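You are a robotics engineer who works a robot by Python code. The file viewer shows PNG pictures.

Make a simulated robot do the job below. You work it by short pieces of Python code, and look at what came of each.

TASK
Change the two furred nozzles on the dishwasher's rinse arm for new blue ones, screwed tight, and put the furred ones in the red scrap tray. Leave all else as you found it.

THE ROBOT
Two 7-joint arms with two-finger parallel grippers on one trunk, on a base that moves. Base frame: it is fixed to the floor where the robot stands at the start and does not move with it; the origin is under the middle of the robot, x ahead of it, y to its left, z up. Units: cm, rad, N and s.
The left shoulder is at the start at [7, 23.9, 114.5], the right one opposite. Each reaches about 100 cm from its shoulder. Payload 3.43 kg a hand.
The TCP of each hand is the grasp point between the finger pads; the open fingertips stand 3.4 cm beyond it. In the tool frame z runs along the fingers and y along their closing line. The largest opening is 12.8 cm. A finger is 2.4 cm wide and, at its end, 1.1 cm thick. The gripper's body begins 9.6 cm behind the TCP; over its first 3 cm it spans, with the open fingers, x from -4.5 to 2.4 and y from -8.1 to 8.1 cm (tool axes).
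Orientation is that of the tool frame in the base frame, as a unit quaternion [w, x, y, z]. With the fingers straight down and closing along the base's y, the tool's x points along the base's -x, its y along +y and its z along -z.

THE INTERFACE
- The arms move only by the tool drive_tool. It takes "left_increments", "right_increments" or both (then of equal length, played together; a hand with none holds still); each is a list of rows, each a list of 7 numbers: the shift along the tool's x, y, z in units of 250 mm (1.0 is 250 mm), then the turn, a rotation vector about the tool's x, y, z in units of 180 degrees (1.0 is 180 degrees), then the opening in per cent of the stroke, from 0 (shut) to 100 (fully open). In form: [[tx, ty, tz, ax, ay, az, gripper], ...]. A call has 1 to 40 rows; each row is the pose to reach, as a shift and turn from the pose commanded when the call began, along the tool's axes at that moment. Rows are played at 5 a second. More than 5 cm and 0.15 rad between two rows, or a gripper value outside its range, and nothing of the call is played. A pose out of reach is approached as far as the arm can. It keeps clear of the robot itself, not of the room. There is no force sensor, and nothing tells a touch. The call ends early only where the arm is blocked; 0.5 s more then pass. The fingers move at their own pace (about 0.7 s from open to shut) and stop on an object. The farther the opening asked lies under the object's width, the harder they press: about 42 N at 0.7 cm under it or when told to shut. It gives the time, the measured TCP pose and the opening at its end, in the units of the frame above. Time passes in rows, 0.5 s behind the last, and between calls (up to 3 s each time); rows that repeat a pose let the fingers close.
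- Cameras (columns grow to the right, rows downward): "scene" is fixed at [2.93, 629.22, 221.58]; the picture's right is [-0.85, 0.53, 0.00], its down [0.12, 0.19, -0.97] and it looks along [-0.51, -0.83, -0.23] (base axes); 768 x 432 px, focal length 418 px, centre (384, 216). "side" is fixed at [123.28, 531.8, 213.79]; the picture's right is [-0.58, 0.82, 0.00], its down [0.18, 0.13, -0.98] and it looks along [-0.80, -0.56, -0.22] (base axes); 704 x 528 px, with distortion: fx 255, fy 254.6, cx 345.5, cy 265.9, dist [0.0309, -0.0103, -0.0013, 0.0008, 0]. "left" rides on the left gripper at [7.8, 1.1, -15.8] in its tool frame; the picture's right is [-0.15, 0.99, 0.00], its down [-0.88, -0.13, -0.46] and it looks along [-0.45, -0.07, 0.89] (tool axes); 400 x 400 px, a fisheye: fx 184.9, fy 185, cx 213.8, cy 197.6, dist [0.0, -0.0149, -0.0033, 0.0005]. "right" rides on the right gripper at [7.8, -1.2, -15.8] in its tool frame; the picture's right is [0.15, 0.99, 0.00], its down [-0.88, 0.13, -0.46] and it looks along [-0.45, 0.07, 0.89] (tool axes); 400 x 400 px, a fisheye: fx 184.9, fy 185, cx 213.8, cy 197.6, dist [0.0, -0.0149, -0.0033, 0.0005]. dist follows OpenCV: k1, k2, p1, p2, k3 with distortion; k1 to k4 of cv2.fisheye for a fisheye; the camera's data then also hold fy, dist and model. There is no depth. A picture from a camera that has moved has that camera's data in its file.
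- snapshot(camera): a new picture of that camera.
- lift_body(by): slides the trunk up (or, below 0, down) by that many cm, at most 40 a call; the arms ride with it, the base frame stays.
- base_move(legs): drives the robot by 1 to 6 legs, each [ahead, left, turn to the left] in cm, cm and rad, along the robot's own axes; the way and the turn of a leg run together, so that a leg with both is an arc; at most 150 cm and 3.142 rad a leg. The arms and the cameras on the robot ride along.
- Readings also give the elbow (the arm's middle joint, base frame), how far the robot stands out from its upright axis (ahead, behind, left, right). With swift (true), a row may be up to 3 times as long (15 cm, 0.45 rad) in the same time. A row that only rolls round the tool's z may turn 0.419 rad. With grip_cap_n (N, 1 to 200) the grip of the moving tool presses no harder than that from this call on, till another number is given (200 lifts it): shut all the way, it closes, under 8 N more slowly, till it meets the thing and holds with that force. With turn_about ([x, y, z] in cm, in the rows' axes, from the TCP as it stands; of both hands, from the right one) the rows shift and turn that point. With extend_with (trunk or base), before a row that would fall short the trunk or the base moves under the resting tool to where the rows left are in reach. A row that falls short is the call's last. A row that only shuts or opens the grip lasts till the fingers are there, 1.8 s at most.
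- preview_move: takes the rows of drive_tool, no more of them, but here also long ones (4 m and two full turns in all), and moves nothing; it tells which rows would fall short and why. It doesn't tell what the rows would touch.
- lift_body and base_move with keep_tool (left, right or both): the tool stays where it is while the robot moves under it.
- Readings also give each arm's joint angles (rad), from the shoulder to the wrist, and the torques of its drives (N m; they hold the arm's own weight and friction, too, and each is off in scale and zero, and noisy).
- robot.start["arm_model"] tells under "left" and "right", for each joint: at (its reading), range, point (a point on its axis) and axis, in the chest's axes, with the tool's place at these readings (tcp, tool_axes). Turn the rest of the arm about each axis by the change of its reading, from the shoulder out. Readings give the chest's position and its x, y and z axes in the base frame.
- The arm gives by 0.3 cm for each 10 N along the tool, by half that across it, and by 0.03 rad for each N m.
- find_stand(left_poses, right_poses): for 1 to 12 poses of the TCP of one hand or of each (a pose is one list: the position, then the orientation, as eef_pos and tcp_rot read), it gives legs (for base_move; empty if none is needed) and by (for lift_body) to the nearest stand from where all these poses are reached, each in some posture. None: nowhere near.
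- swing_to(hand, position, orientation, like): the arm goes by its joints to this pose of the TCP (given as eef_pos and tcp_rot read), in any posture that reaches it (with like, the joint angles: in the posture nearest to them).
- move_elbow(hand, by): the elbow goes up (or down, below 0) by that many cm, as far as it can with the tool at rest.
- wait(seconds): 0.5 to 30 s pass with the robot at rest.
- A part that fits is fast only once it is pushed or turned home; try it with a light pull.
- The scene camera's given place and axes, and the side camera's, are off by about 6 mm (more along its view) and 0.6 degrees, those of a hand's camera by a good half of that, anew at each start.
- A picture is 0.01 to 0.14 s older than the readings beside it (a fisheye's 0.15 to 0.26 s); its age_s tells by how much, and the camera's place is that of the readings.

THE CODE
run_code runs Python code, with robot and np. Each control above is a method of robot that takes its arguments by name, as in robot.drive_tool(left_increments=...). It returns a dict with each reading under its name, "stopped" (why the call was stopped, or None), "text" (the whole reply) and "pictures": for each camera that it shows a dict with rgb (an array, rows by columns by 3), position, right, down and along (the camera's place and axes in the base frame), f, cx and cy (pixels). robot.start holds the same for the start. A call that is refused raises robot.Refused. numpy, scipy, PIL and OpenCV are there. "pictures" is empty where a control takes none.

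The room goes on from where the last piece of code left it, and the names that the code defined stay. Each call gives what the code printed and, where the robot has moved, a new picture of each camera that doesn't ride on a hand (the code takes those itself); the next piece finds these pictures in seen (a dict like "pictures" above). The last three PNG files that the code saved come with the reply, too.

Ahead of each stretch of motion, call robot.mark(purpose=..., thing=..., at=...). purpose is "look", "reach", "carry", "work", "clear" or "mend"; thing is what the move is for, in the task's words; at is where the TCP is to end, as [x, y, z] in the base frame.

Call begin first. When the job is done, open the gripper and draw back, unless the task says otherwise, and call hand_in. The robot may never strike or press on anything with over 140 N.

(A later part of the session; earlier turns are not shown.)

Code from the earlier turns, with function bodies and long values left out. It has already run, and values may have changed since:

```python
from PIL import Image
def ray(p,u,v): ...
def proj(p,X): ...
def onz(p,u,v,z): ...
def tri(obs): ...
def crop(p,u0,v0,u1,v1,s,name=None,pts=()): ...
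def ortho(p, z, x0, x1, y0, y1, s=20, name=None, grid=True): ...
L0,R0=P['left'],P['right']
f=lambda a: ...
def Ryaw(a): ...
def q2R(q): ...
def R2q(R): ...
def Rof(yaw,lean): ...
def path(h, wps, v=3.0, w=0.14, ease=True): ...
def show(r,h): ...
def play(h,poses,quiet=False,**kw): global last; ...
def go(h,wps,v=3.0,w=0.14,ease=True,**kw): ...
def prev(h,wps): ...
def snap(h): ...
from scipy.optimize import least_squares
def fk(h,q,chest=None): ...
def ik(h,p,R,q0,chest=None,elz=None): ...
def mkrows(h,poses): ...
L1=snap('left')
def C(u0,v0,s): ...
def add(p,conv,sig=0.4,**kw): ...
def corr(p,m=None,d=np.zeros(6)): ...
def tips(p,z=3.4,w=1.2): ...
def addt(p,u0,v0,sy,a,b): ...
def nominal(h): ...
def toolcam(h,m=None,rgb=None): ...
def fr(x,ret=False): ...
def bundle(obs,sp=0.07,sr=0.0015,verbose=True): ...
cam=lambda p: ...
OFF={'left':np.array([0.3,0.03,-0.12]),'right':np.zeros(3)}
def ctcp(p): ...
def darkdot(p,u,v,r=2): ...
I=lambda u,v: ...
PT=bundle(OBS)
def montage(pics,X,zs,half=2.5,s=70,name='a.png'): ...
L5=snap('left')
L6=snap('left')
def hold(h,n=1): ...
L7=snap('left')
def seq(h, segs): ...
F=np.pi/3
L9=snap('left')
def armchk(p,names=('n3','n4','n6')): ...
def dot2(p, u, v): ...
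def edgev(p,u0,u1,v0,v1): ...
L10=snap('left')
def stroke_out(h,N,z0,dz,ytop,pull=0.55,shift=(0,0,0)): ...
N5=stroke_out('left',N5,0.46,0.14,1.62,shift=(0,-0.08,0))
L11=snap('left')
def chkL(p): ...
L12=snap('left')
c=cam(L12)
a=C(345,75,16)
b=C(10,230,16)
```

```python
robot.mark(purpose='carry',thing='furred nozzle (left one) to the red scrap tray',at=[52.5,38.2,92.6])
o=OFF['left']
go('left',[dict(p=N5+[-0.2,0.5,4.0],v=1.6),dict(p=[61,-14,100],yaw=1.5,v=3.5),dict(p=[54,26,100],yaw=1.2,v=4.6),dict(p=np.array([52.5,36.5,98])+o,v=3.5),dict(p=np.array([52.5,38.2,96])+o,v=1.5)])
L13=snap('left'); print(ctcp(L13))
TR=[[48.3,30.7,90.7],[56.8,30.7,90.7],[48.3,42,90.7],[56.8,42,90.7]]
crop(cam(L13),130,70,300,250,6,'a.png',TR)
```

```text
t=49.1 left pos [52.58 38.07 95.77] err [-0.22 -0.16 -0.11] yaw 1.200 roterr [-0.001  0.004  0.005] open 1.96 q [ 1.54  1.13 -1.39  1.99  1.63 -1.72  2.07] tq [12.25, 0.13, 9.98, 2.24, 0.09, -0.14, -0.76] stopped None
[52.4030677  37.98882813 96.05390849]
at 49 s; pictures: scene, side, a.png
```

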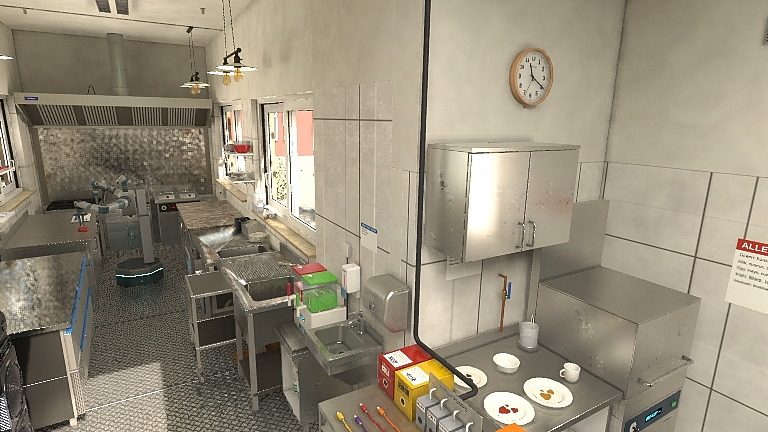

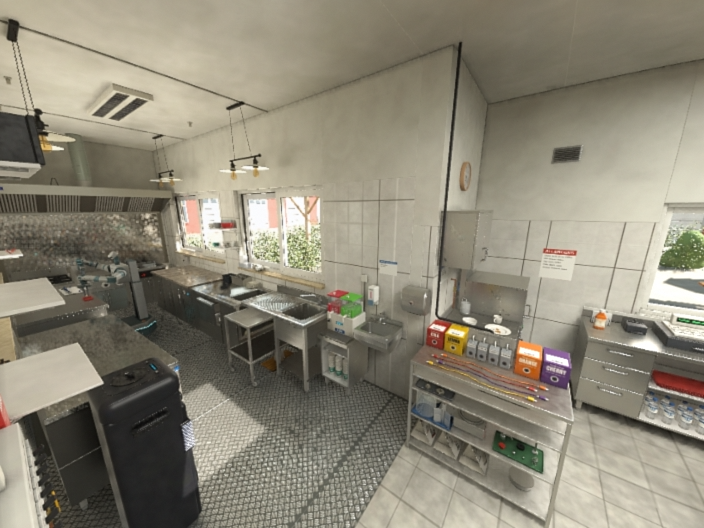

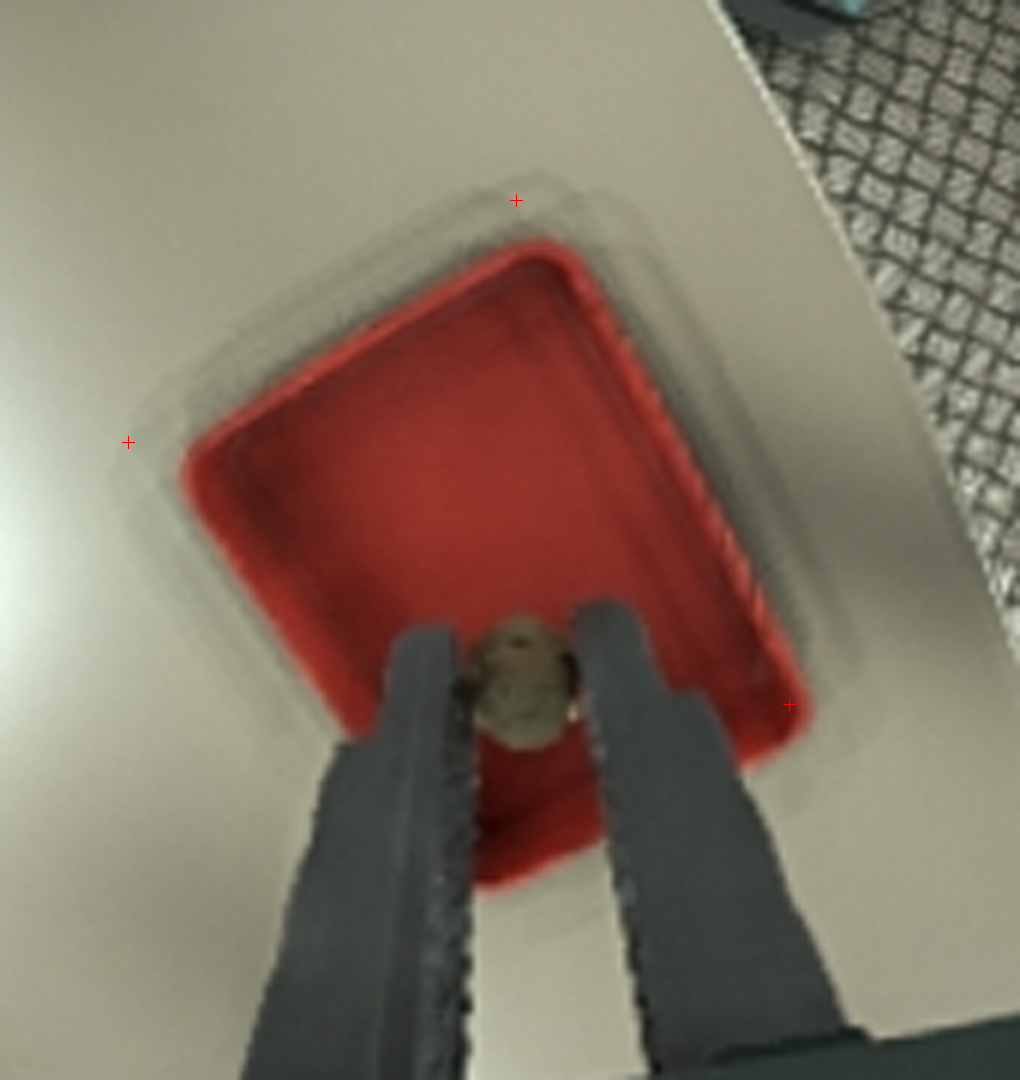

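```python
a=C(130,70,6); K=np.array([onz(cam(L13),*a(*l),90.6) for l in((545,232),(178,467),(818,722),(478,895))]); print(K.round(1),K.mean(0))
TC=K.mean(0); D=np.array([TC[0],38.4,92.6])+o
play('left',seq('left',[dict(p=D,v=1.2),dict(g=23)])); L14=snap('left')
X,e=tri([(cam(p),*dot2(p,*g)) for p,g in((L0,(193,96.7)),(L1,(150.7,132.8)),(L7,(302,214.4)),(L11,(299.9,213)),(L12,(297.9,210)))]); print(X,e); PT['newA']=X
robot.mark(purpose='reach',thing='new blue nozzle',at=[51.5,-14.1,92.5])
go('left',[dict(p=D+[0,0,4.5],v=1.8),dict(p=[52,32,99.5],v=3.5,g=30),dict(p=[51.8,-4,99.5],v=4.6),dict(p=np.array([X[0],X[1]+1.5,98])+o,v=3,yaw=1.1)]); L15=snap('left'); print(ctcp(L15))
crop(cam(L14),130,70,300,250,5,'a.png'); crop(cam(L15),80,50,300,250,6,'b.png',list(PT.values()))
```

```text
[[48.1 31.5 90.6]
 [56.3 31.7 90.6]
 [47.9 42.7 90.6]
 [56.2 42.8 90.6]] [52.13184347 37.1687187  90.6       ]
t=50.5 left pos [52.14 38.51 92.59] err [-0.29  0.08  0.11] yaw 1.200 roterr [-0.004 -0.001  0.003] open 2.96 q [ 1.48  1.15 -1.4   2.01  1.58 -1.66  2.06] tq [11.9, 1.74, 9.93, 3.27, 0.47, -0.25, -0.62] stopped None
[ 51.42496387 -13.90701653  90.92080601] [array([-0.1 , -0.14]), array([-0.15,  0.07]), array([-0.17,  0.85]), array([-0.36,  0.05]), array([ 0.13, -0.76])]
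t=55.3 left pos [ 51.55 -12.41  97.86] err [-0.17 -0.03 -0.02] yaw 1.100 roterr [ 0.002 -0.003  0.006] open 3.83 q [ 1.63  0.01 -1.45  1.64  1.63 -1.69  2.73] tq [17.1, 0.54, 10.0, 2.55, 0.32, -0.36, -0.87] stopped None
[ 51.43359226 -12.49009222  98.1315763 ]
at 55 s; pictures: scene, side, a.png, b.png
```

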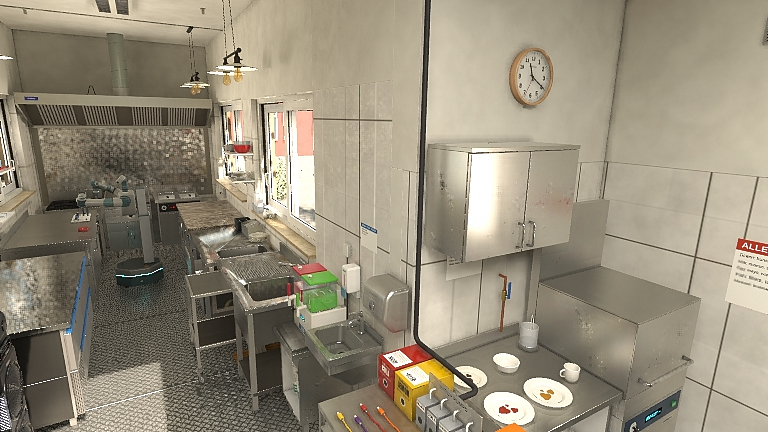

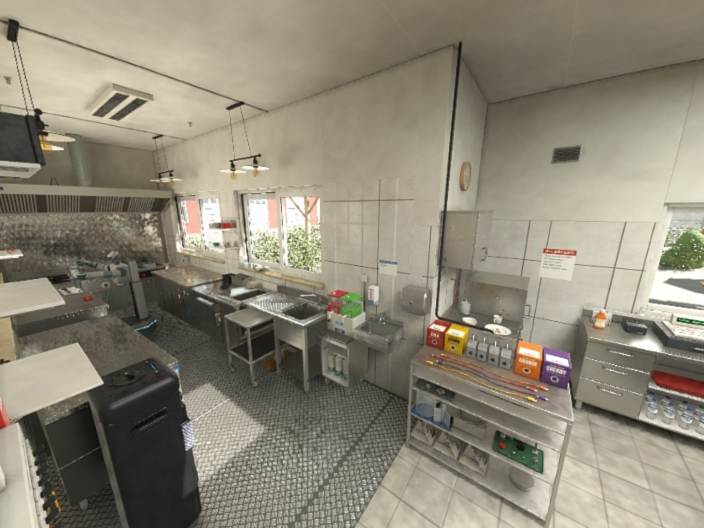

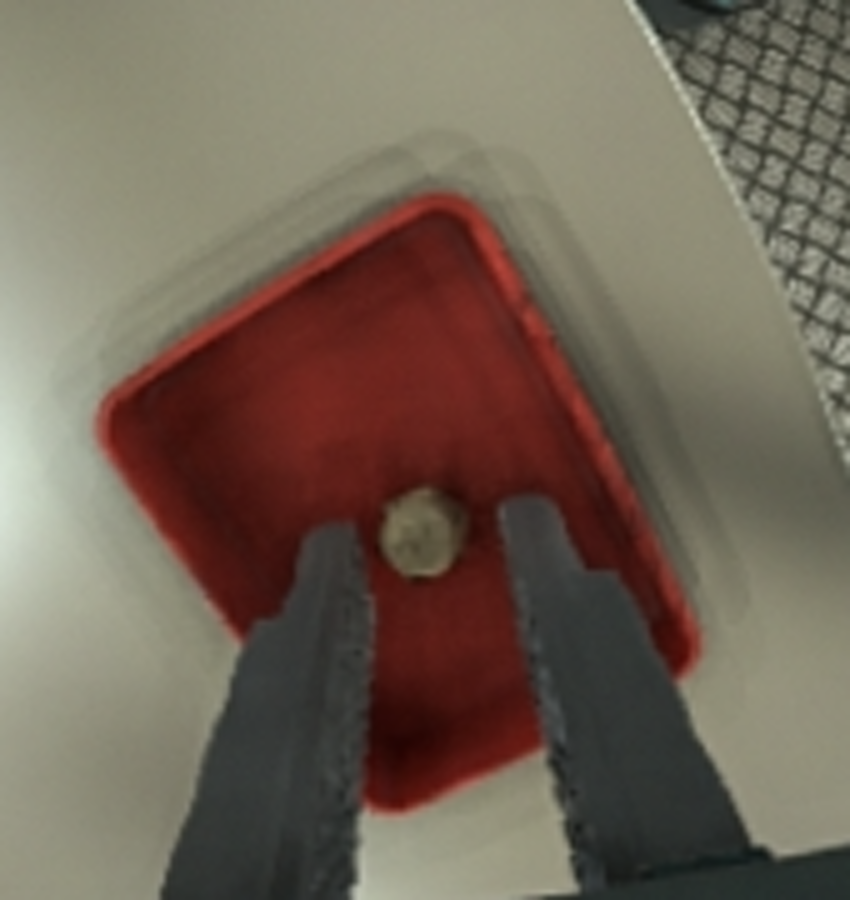

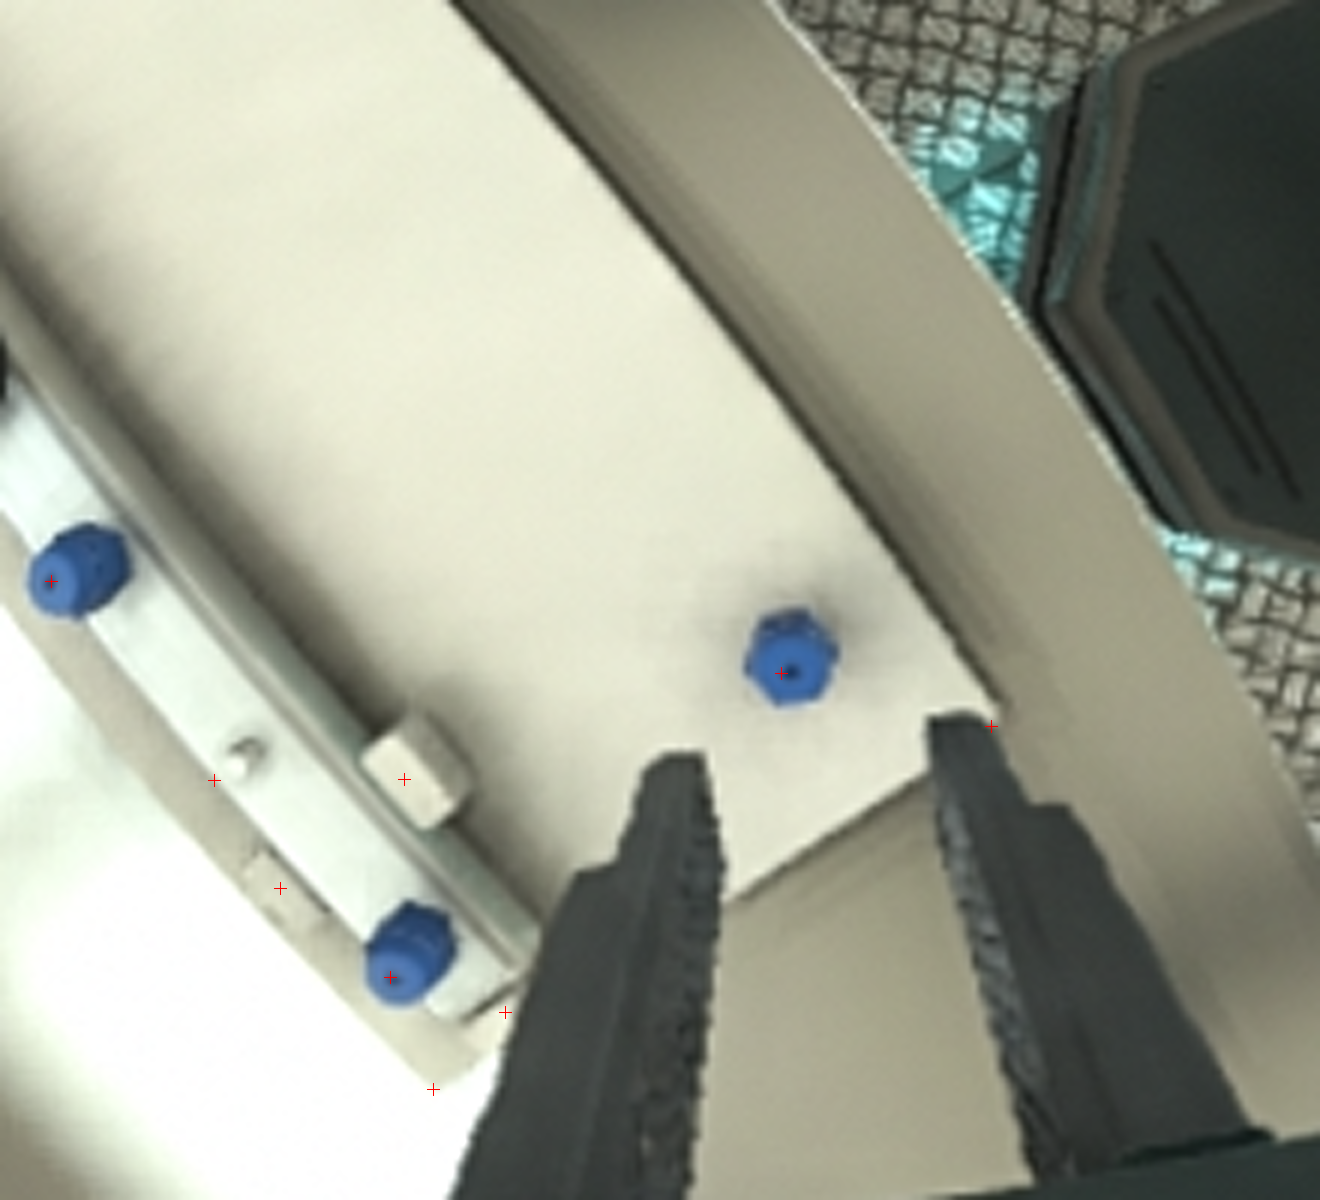

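```python
c=cam(L15)
for n in('n4','n6','newA'):
    uv=dot2(L15,*proj(c,PT[n])); print(n,np.round(uv,2),proj(c,PT[n]).round(2),onz(c,*uv,PT[n][2]).round(2))
S=(PT['n4']+PT['n6'])/2
crop(c,100,160,140,195,28,'a.png',[[S[0],S[1],z] for z in(90.75,91.25,91.75)])
montage([L1,L12,L15],PT['newA'],[88.8,90.1],half=2,s=110,name='b.png')
```

```text
n4 [ 87.81 146.75] [ 88.12 146.33] [ 62.39 -25.9   92.82]
n6 [145.08 213.  ] [144.62 212.4 ] [ 62.29 -13.85  92.88]
newA [211.33 161.65] [209.76 161.69] [ 51.26 -13.8   90.92]
at 55 s; pictures: a.png, b.png
```

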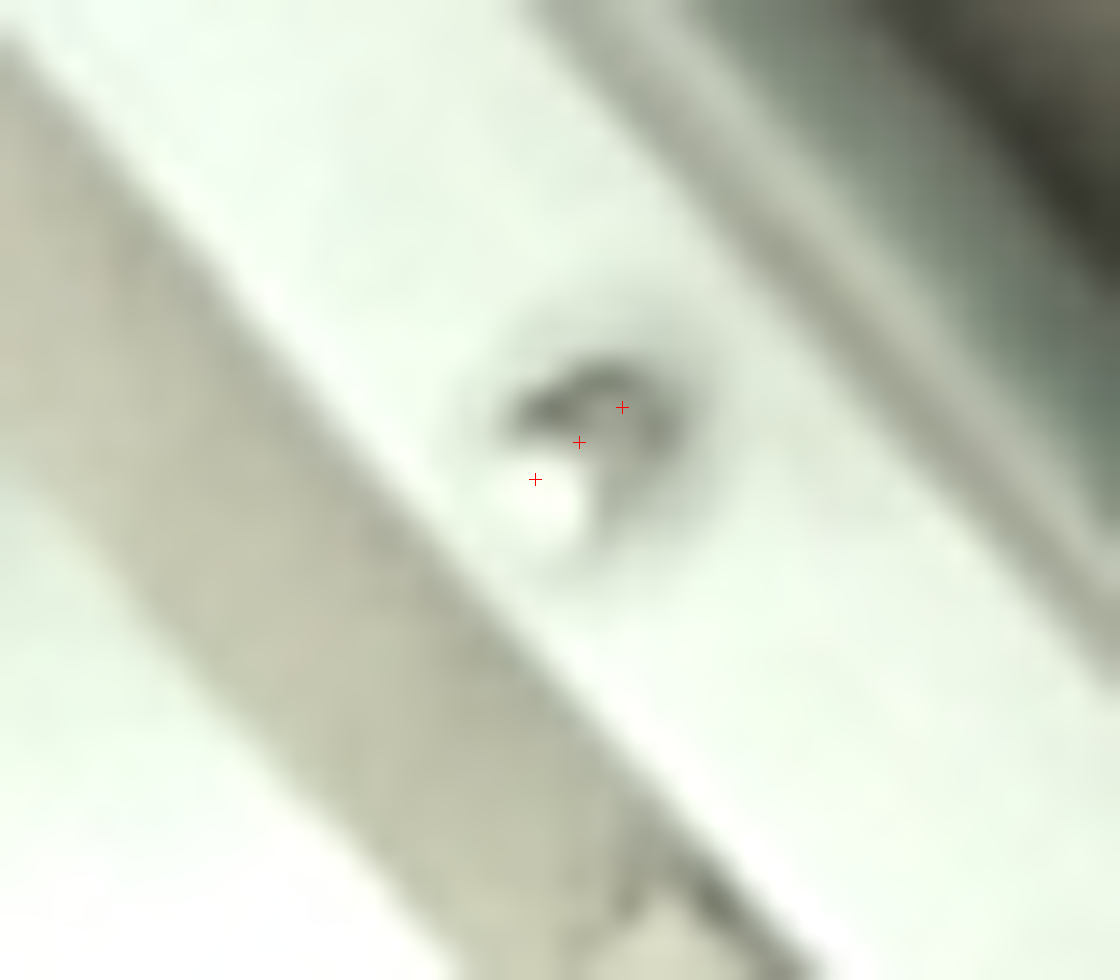

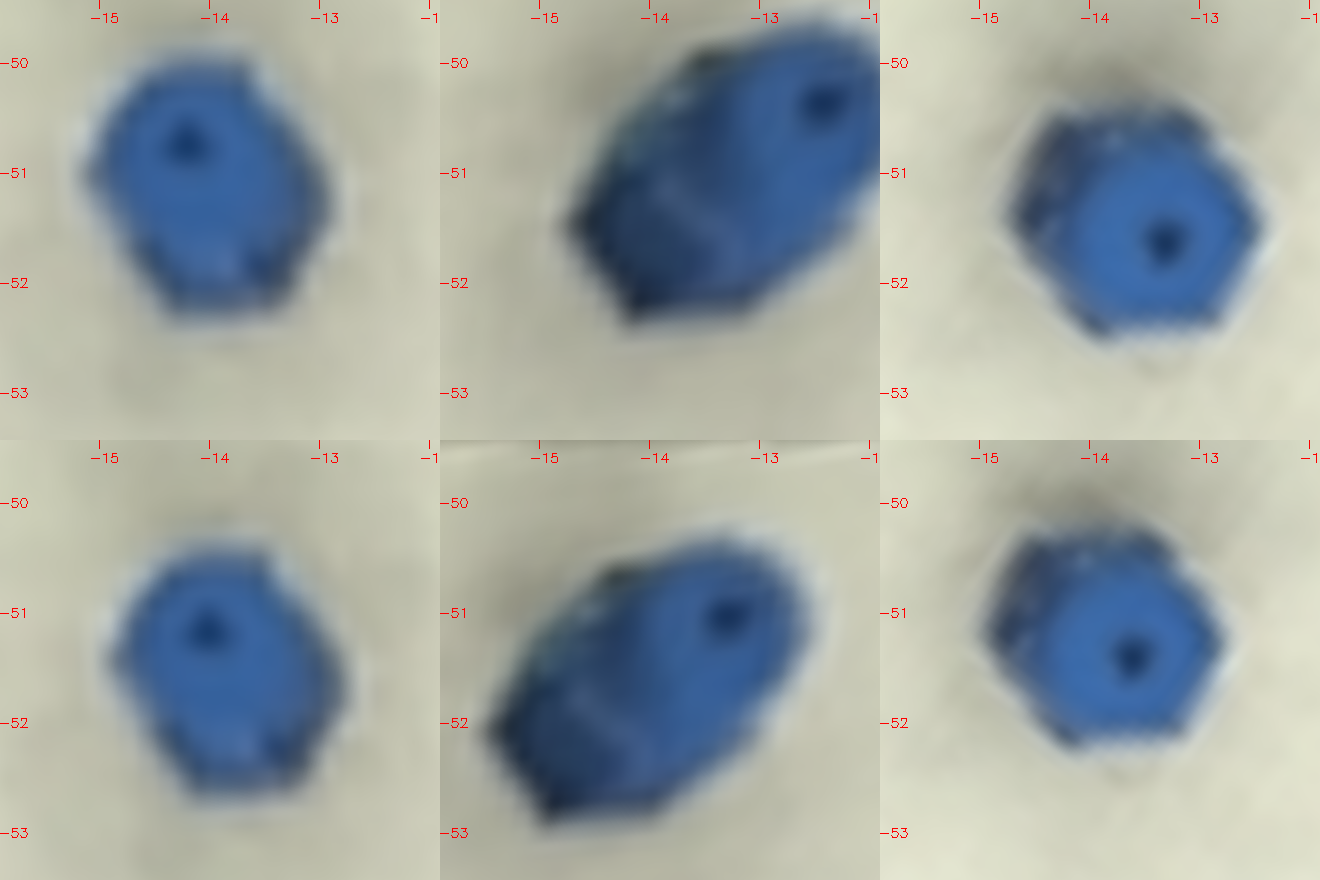

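```python
A=np.array([51.36,-13.87,0])
play('left',seq('left',[dict(p=A+[0,0,95.2]+o,yaw=0.61,g=26,w=0.14),'hold'])); L16=snap('left'); print(ctcp(L16))
c=cam(L16)
def intool(p,u,v,zworld):
    # place of a point of known height in the tool frame, by the camera alone
    tc=toolcam(p['hand']); d=ray(tc,u,v); dw=p['R']@d; cz=cam(p)['position'][2]
    return tc['position']+d*(zworld-cz)/dw[2]
for n in('n4','n6','newA'):
    uv=dot2(L16,*proj(c,PT[n])); print(n,np.round(uv,2),proj(c,PT[n]).round(2),onz(c,*uv,PT[n][2]).round(2),intool(L16,*uv,PT[n][2]).round(2))
crop(c,80,100,280,250,7,'a.png',list(PT.values())); montage([L15,L16],PT['newA'],[88.8,90.1],half=2,s=110,name='b.png')
```

```text
t=57.3 left pos [ 51.57 -13.85  95.18] err [-0.09 -0.01  0.1 ] yaw 0.610 roterr [ 0.004 -0.001 -0.001] open 3.32 q [ 1.59 -0.02 -1.47  1.61  1.59 -1.67  2.24] tq [16.68, -0.49, 10.72, 2.85, 0.41, -0.23, -0.84] stopped None
[ 51.449527   -13.88737668  95.21169261]
n4 [ 96.99 219.13] [ 97.98 218.77] [ 62.45 -26.05  92.82] [ -2.09 -16.26   2.37]
n6 [175.49 254.08] [179.5  254.07] [ 62.54 -14.44  92.88] [-8.82 -6.79  2.35]
newA [216.18 179.42] [216.44 178.62] [ 51.52 -13.89  90.92] [-0.06 -0.05  4.31]
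at 57 s; pictures: scene, side, a.png, b.png
```

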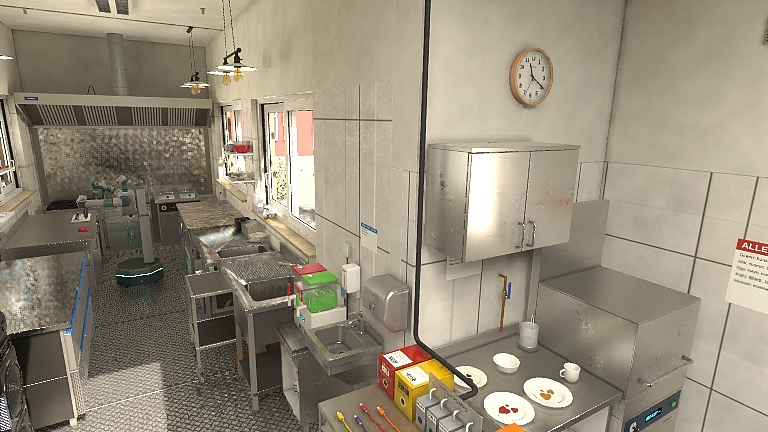

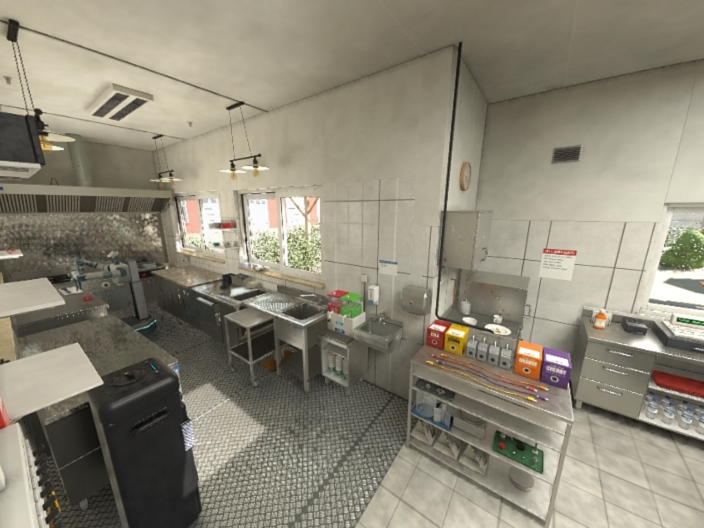

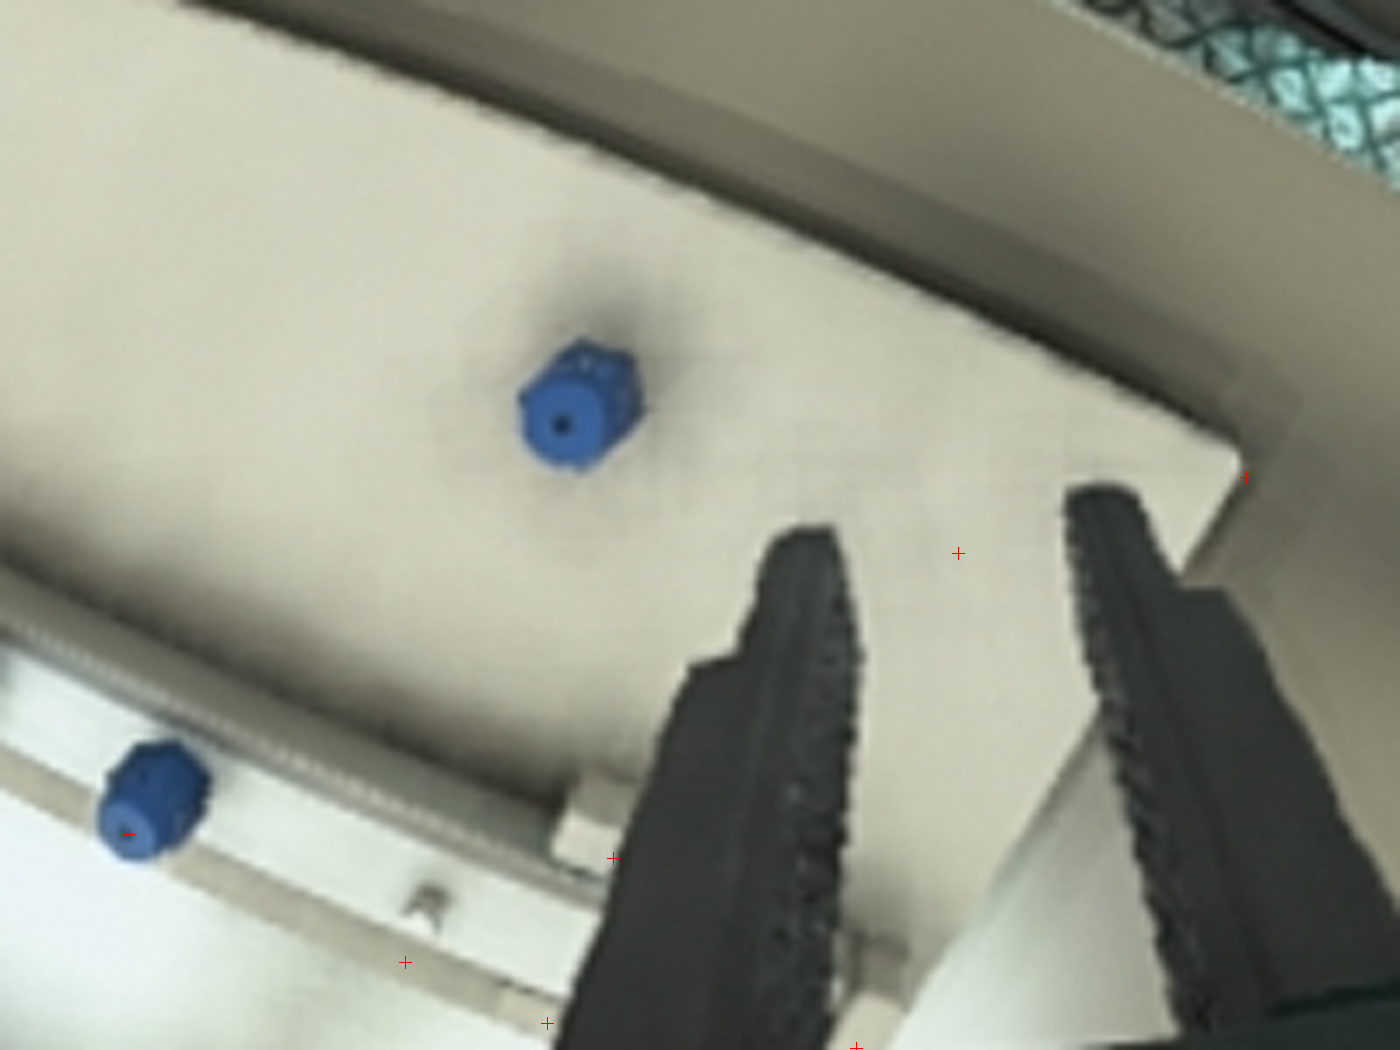

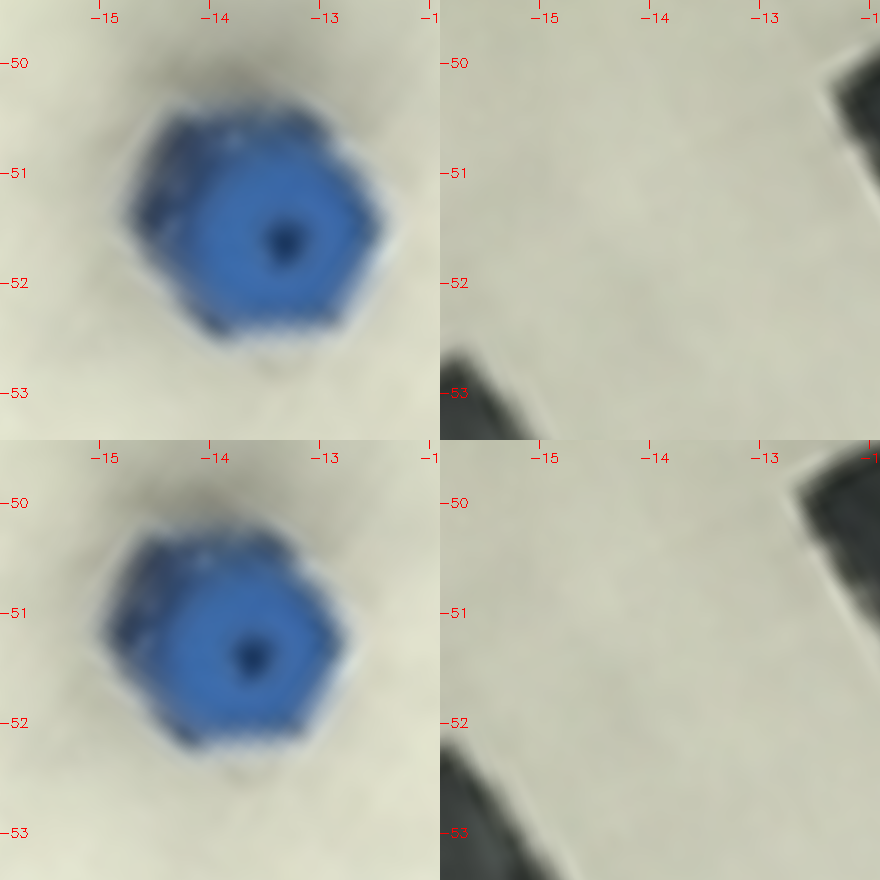

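```python
L16b=snap('left')
uv=dot2(L16b,160,160.3); X=onz(cam(L16b),*uv,90.92); print(uv,X, dot2(L16,160,160.3))
montage([L15,L16,L16b],X,[88.8,90.1],half=2,s=110,name='b.png'); crop(cam(L16b),0,0,400,400,3,'a.png',list(PT.values()))
R1=snap('right'); crop(R1,140,170,360,260,6,'c.png')
```

```text
(np.float64(159.84341251850128), np.float64(160.17351472377777)) [ 52.13146817 -20.52121308  90.92      ] (np.float64(159.83767127990723), np.float64(160.17085544764996))
at 57 s; pictures: b.png, a.png, c.png
```

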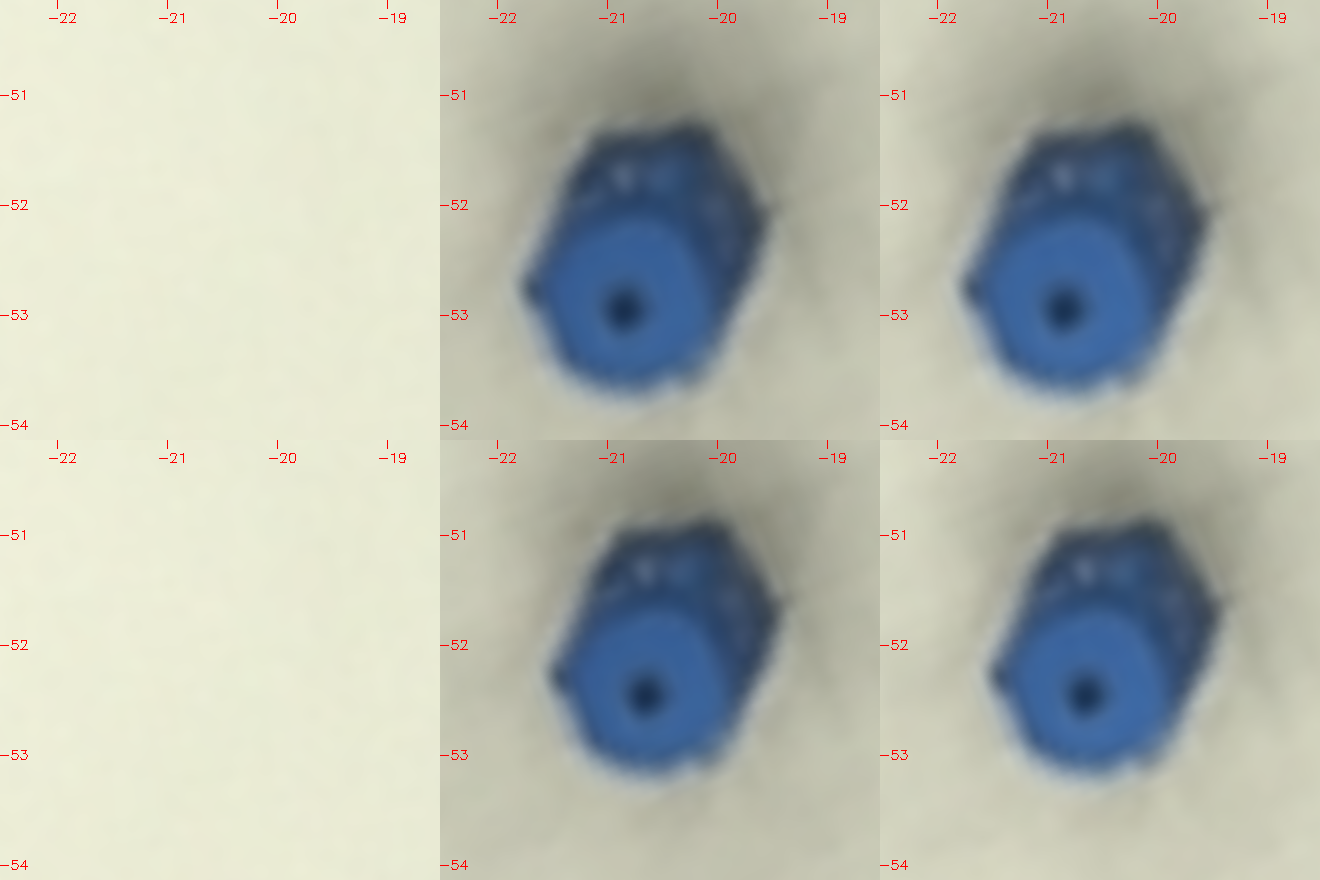

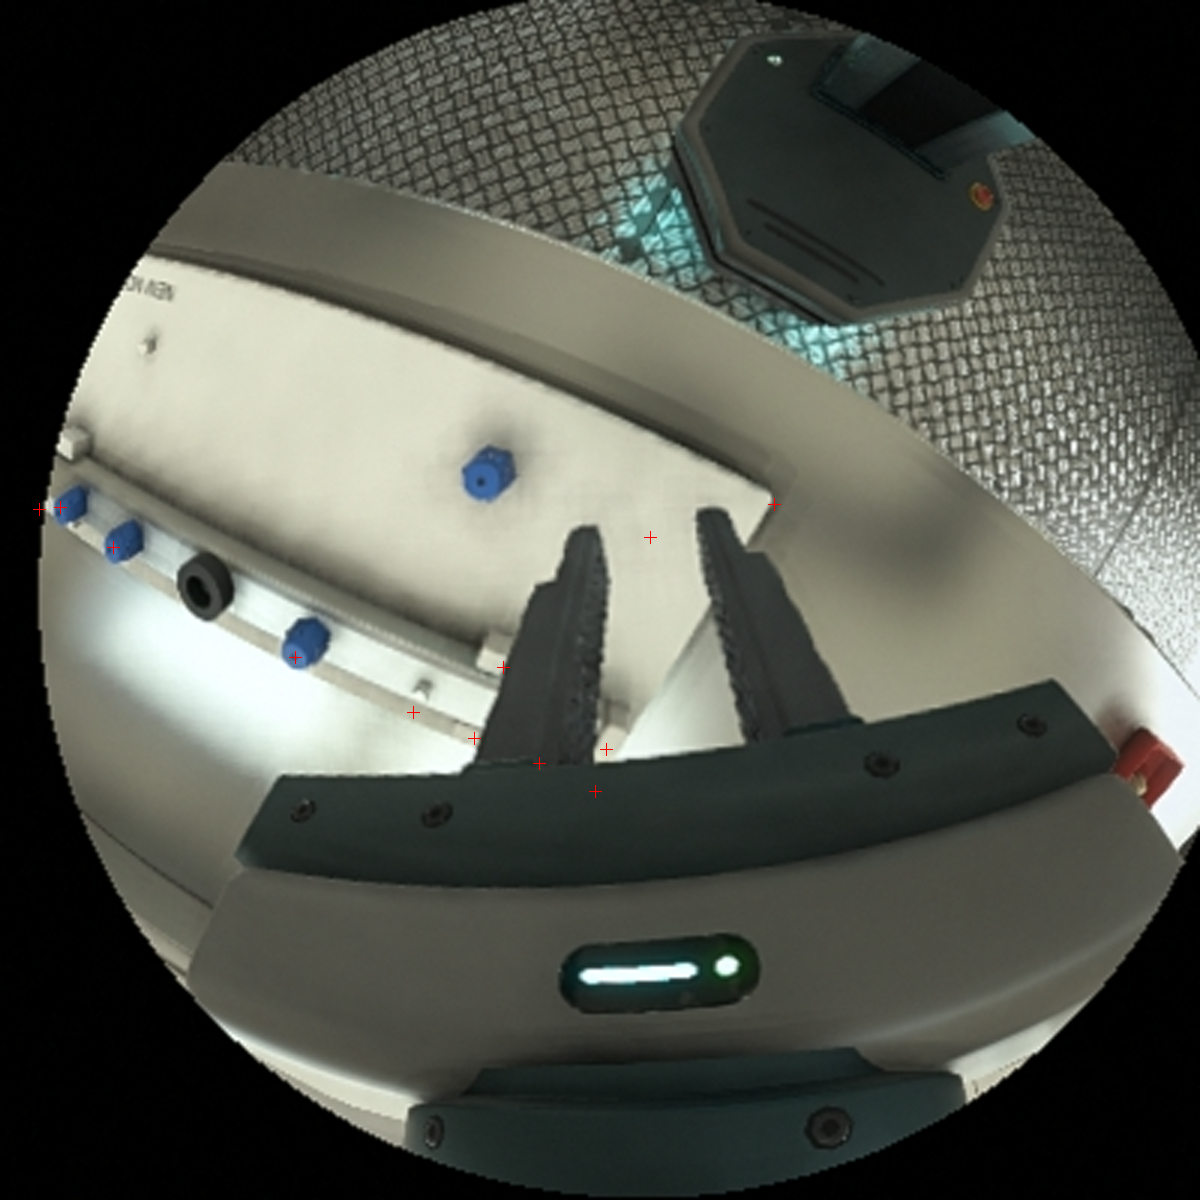

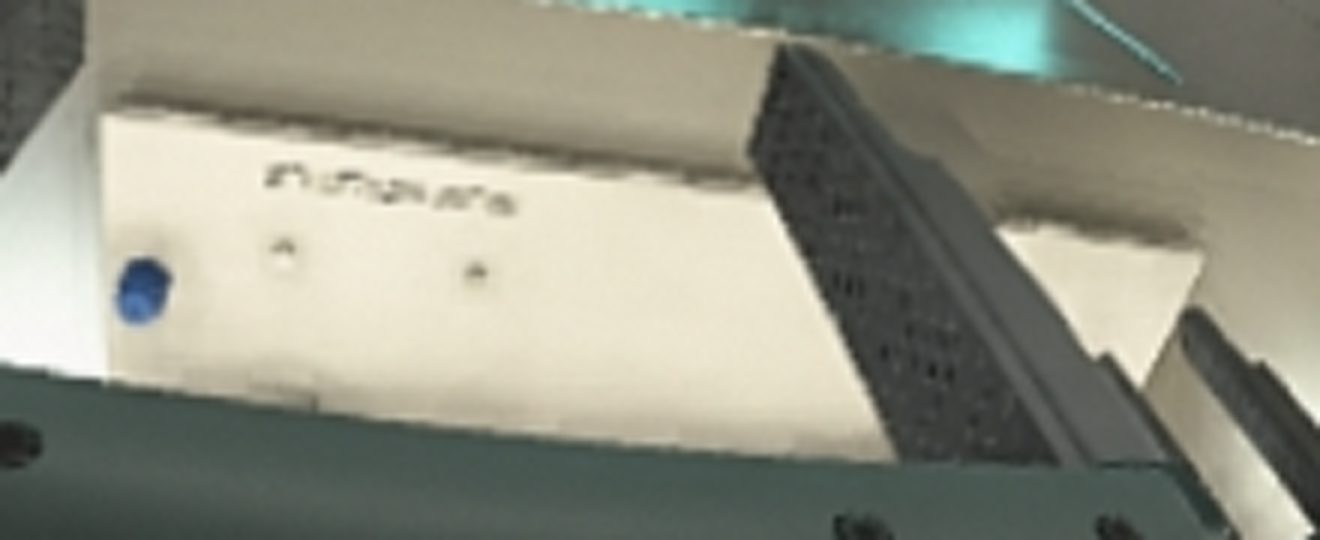

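```python
PT['newA']=np.array([52.13,-20.52,90.92])
robot.mark(purpose='reach',thing='new blue nozzle',at=[52.1,-20.5,92.5])
A=np.array([52.08,-20.5,0])
play('left',seq('left',[[dict(p=A+[-0.3,3,95.8]+o,v=2),dict(p=A+[0,0,95.2]+o,v=2)],'hold'])); L17=snap('left'); print(ctcp(L17))
c=cam(L17)
for n in('n4','newA'):
    uv=dot2(L17,*proj(c,PT[n])); print(n,np.round(uv,2),proj(c,PT[n]).round(2),onz(c,*uv,PT[n][2]).round(2),intool(L17,*uv,PT[n][2]).round(2))
crop(c,100,120,300,270,6,'a.png',list(PT.values())); montage([L16,L17],PT['newA'],[88.8,90.1],half=2,s=110,name='b.png')
```

```text
t=58.8 left pos [ 52.3  -20.51  95.14] err [-0.08 -0.04  0.06] yaw 0.610 roterr [ 0.006  0.002 -0.001] open 3.32 q [ 1.59 -0.18 -1.47  1.39  1.57 -1.67  2.18] tq [17.11, -0.34, 8.98, 3.06, 0.36, 0.04, -0.8] stopped None
[ 52.12081657 -20.57015674  95.23176266]
n4 [145.58 235.04] [143.01 235.54] [ 62.04 -25.61  92.82] [-5.23 -9.83  2.37]
newA [218.82 176.71] [216.73 179.05] [ 51.77 -20.44  90.92] [0.21 0.29 4.32]
at 59 s; pictures: scene, side, a.png, b.png
```

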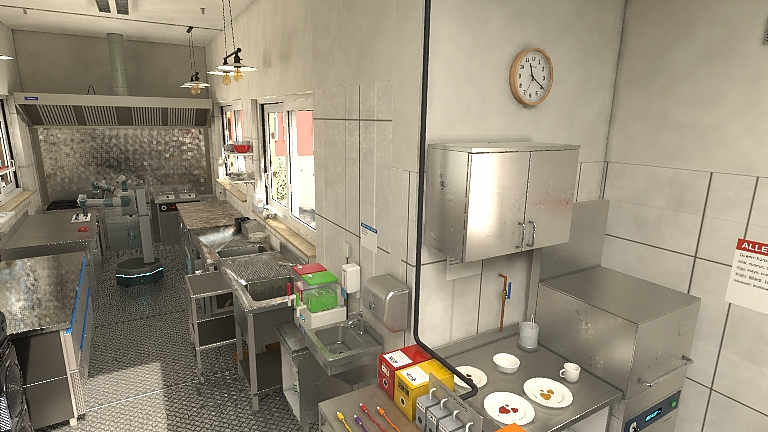

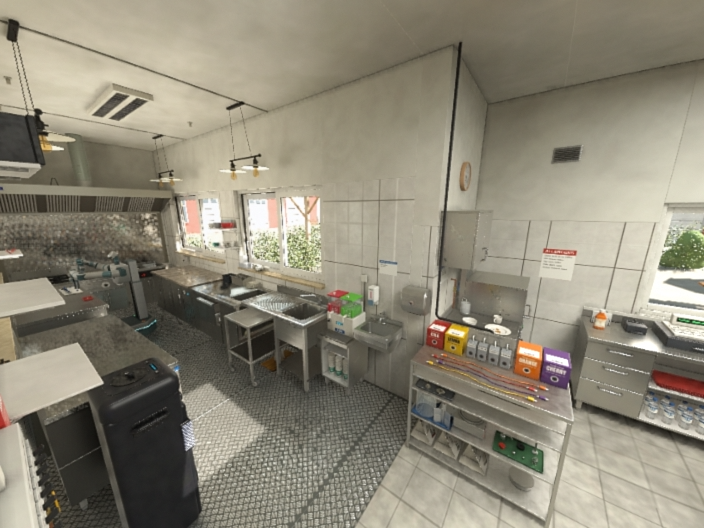

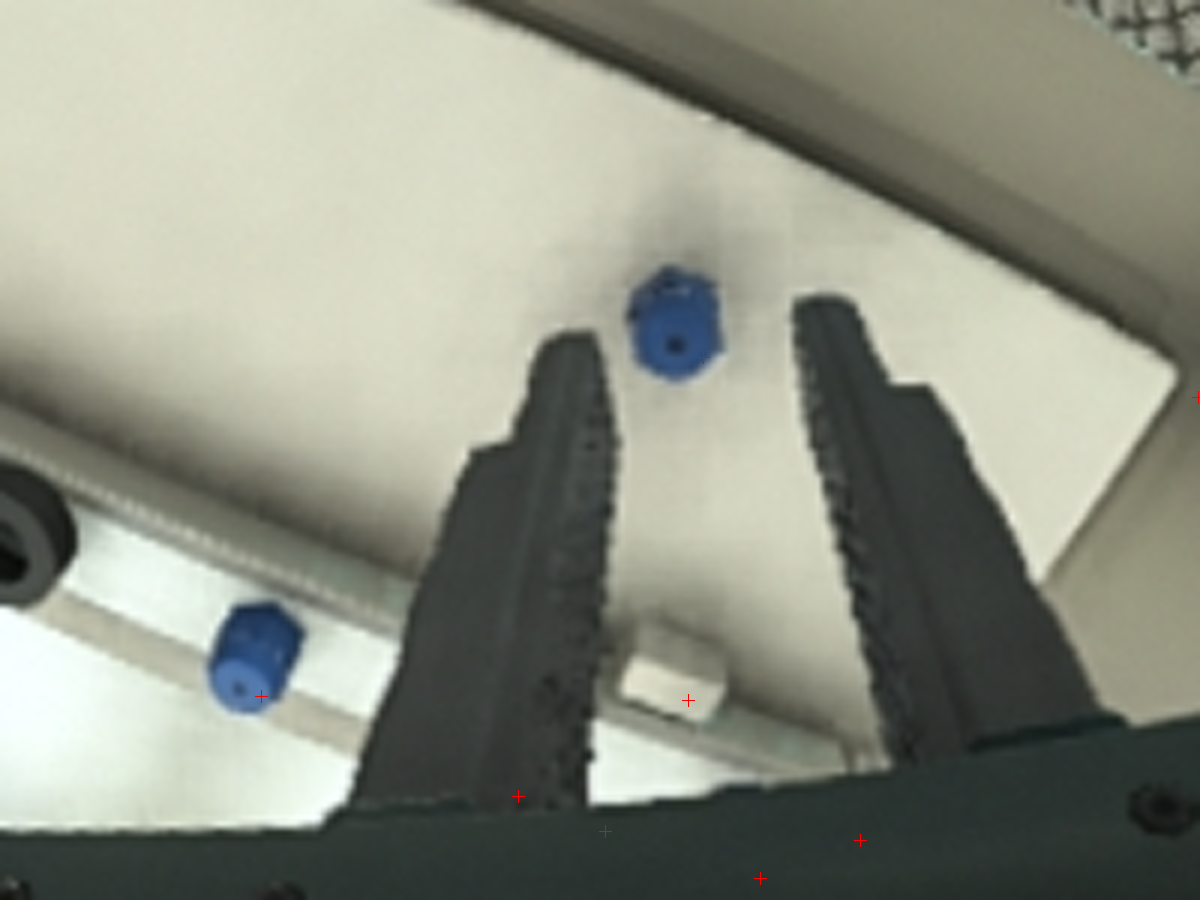

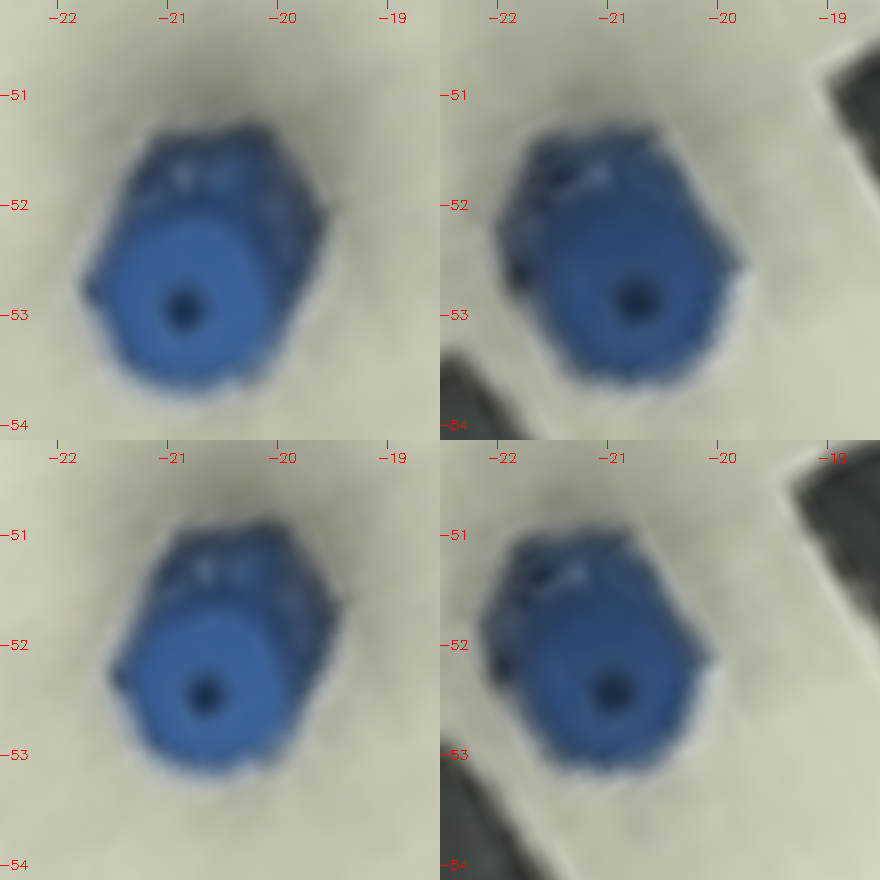

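```python
def register(p,obs,sp=0.4,sr=0.006):
    def fr(d):
        c=corr(p,None,d); return np.r_[np.ravel([(proj(c,PT[n])-np.array(uv))/.4 for n,uv in obs.items()]),d/np.array([sp]*3+[sr]*3)]
    s=least_squares(fr,np.zeros(6)); p['d']=s.x; print('reg',s.x.round(3),(s.fun[:-6]*.4).round(1))
a=C(100,120,6)
register(L17,dict(n4=dot2(L17,139.4,234.4),b1=a(673,685),cA=a(1181,372)))
print(onz(cam(L17),*dot2(L17,212.2,177.1),90.92))
a=C(80,100,7)
register(L16,dict(n4=dot2(L16,97,219),cA=a(1246,459),n3=dot2(L16,37.5,182)))
print(onz(cam(L16),*dot2(L16,160,160.3),90.92))
print(tri([(cam(L17),*dot2(L17,212.2,177.1)),(cam(L16),*dot2(L16,160,160.3))]))
```

```text
reg [ 0.179  0.567 -0.014  0.009  0.004 -0.011] [ 0.2 -0.5 -0.4  0.3  0.3  0.2]
[ 52.29116492 -20.4873869   90.92      ]
reg [ 0.241  0.141 -0.166  0.005  0.001 -0.01 ] [-0.1 -0.1  0.   0.3  0.  -0.1]
[ 52.2246319  -20.33375851  90.92      ]
(array([ 52.43611427, -20.40490077,  90.42144594]), [array([ 0.05, -0.22]), array([-0.04,  0.21])])
at 59 s; pictures: none, as the robot has not moved
```

```python
A=A+np.array([0.08,0.08,0])
play('left',seq('left',[dict(p=A+[0,0,92.5]+o,v=0.9),dict(g=0)])); L18=snap('left'); print(ctcp(L18))
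c=cam(L18)
uv=dot2(L18,217,189); print(uv,onz(c,*uv,90.92),intool(L18,*uv,90.92))
crop(c,180,150,260,230,12,'a.png',[[52.2,-20.47,90.92]]); crop(c,60,80,360,280,4,'b.png',list(PT.values()))
```

```text
t=60.6 left pos [ 52.29 -20.37  92.57] err [-0.17  0.02  0.19] yaw 0.610 roterr [ 0.006  0.002 -0.001] open 1.97 q [ 1.56 -0.17 -1.5   1.4   1.54 -1.64  2.18] tq [16.97, -0.52, 10.1, 3.72, 0.43, -0.37, -0.66] stopped None
[ 52.22547301 -20.48907324  92.56658824]
(np.float64(216.9517156034708), np.float64(187.01820180006325)) [ 52.06847587 -20.57372417  90.92      ] [0.1730149  0.01246674 1.6578168 ]
at 61 s; pictures: scene, side, a.png, b.png
```

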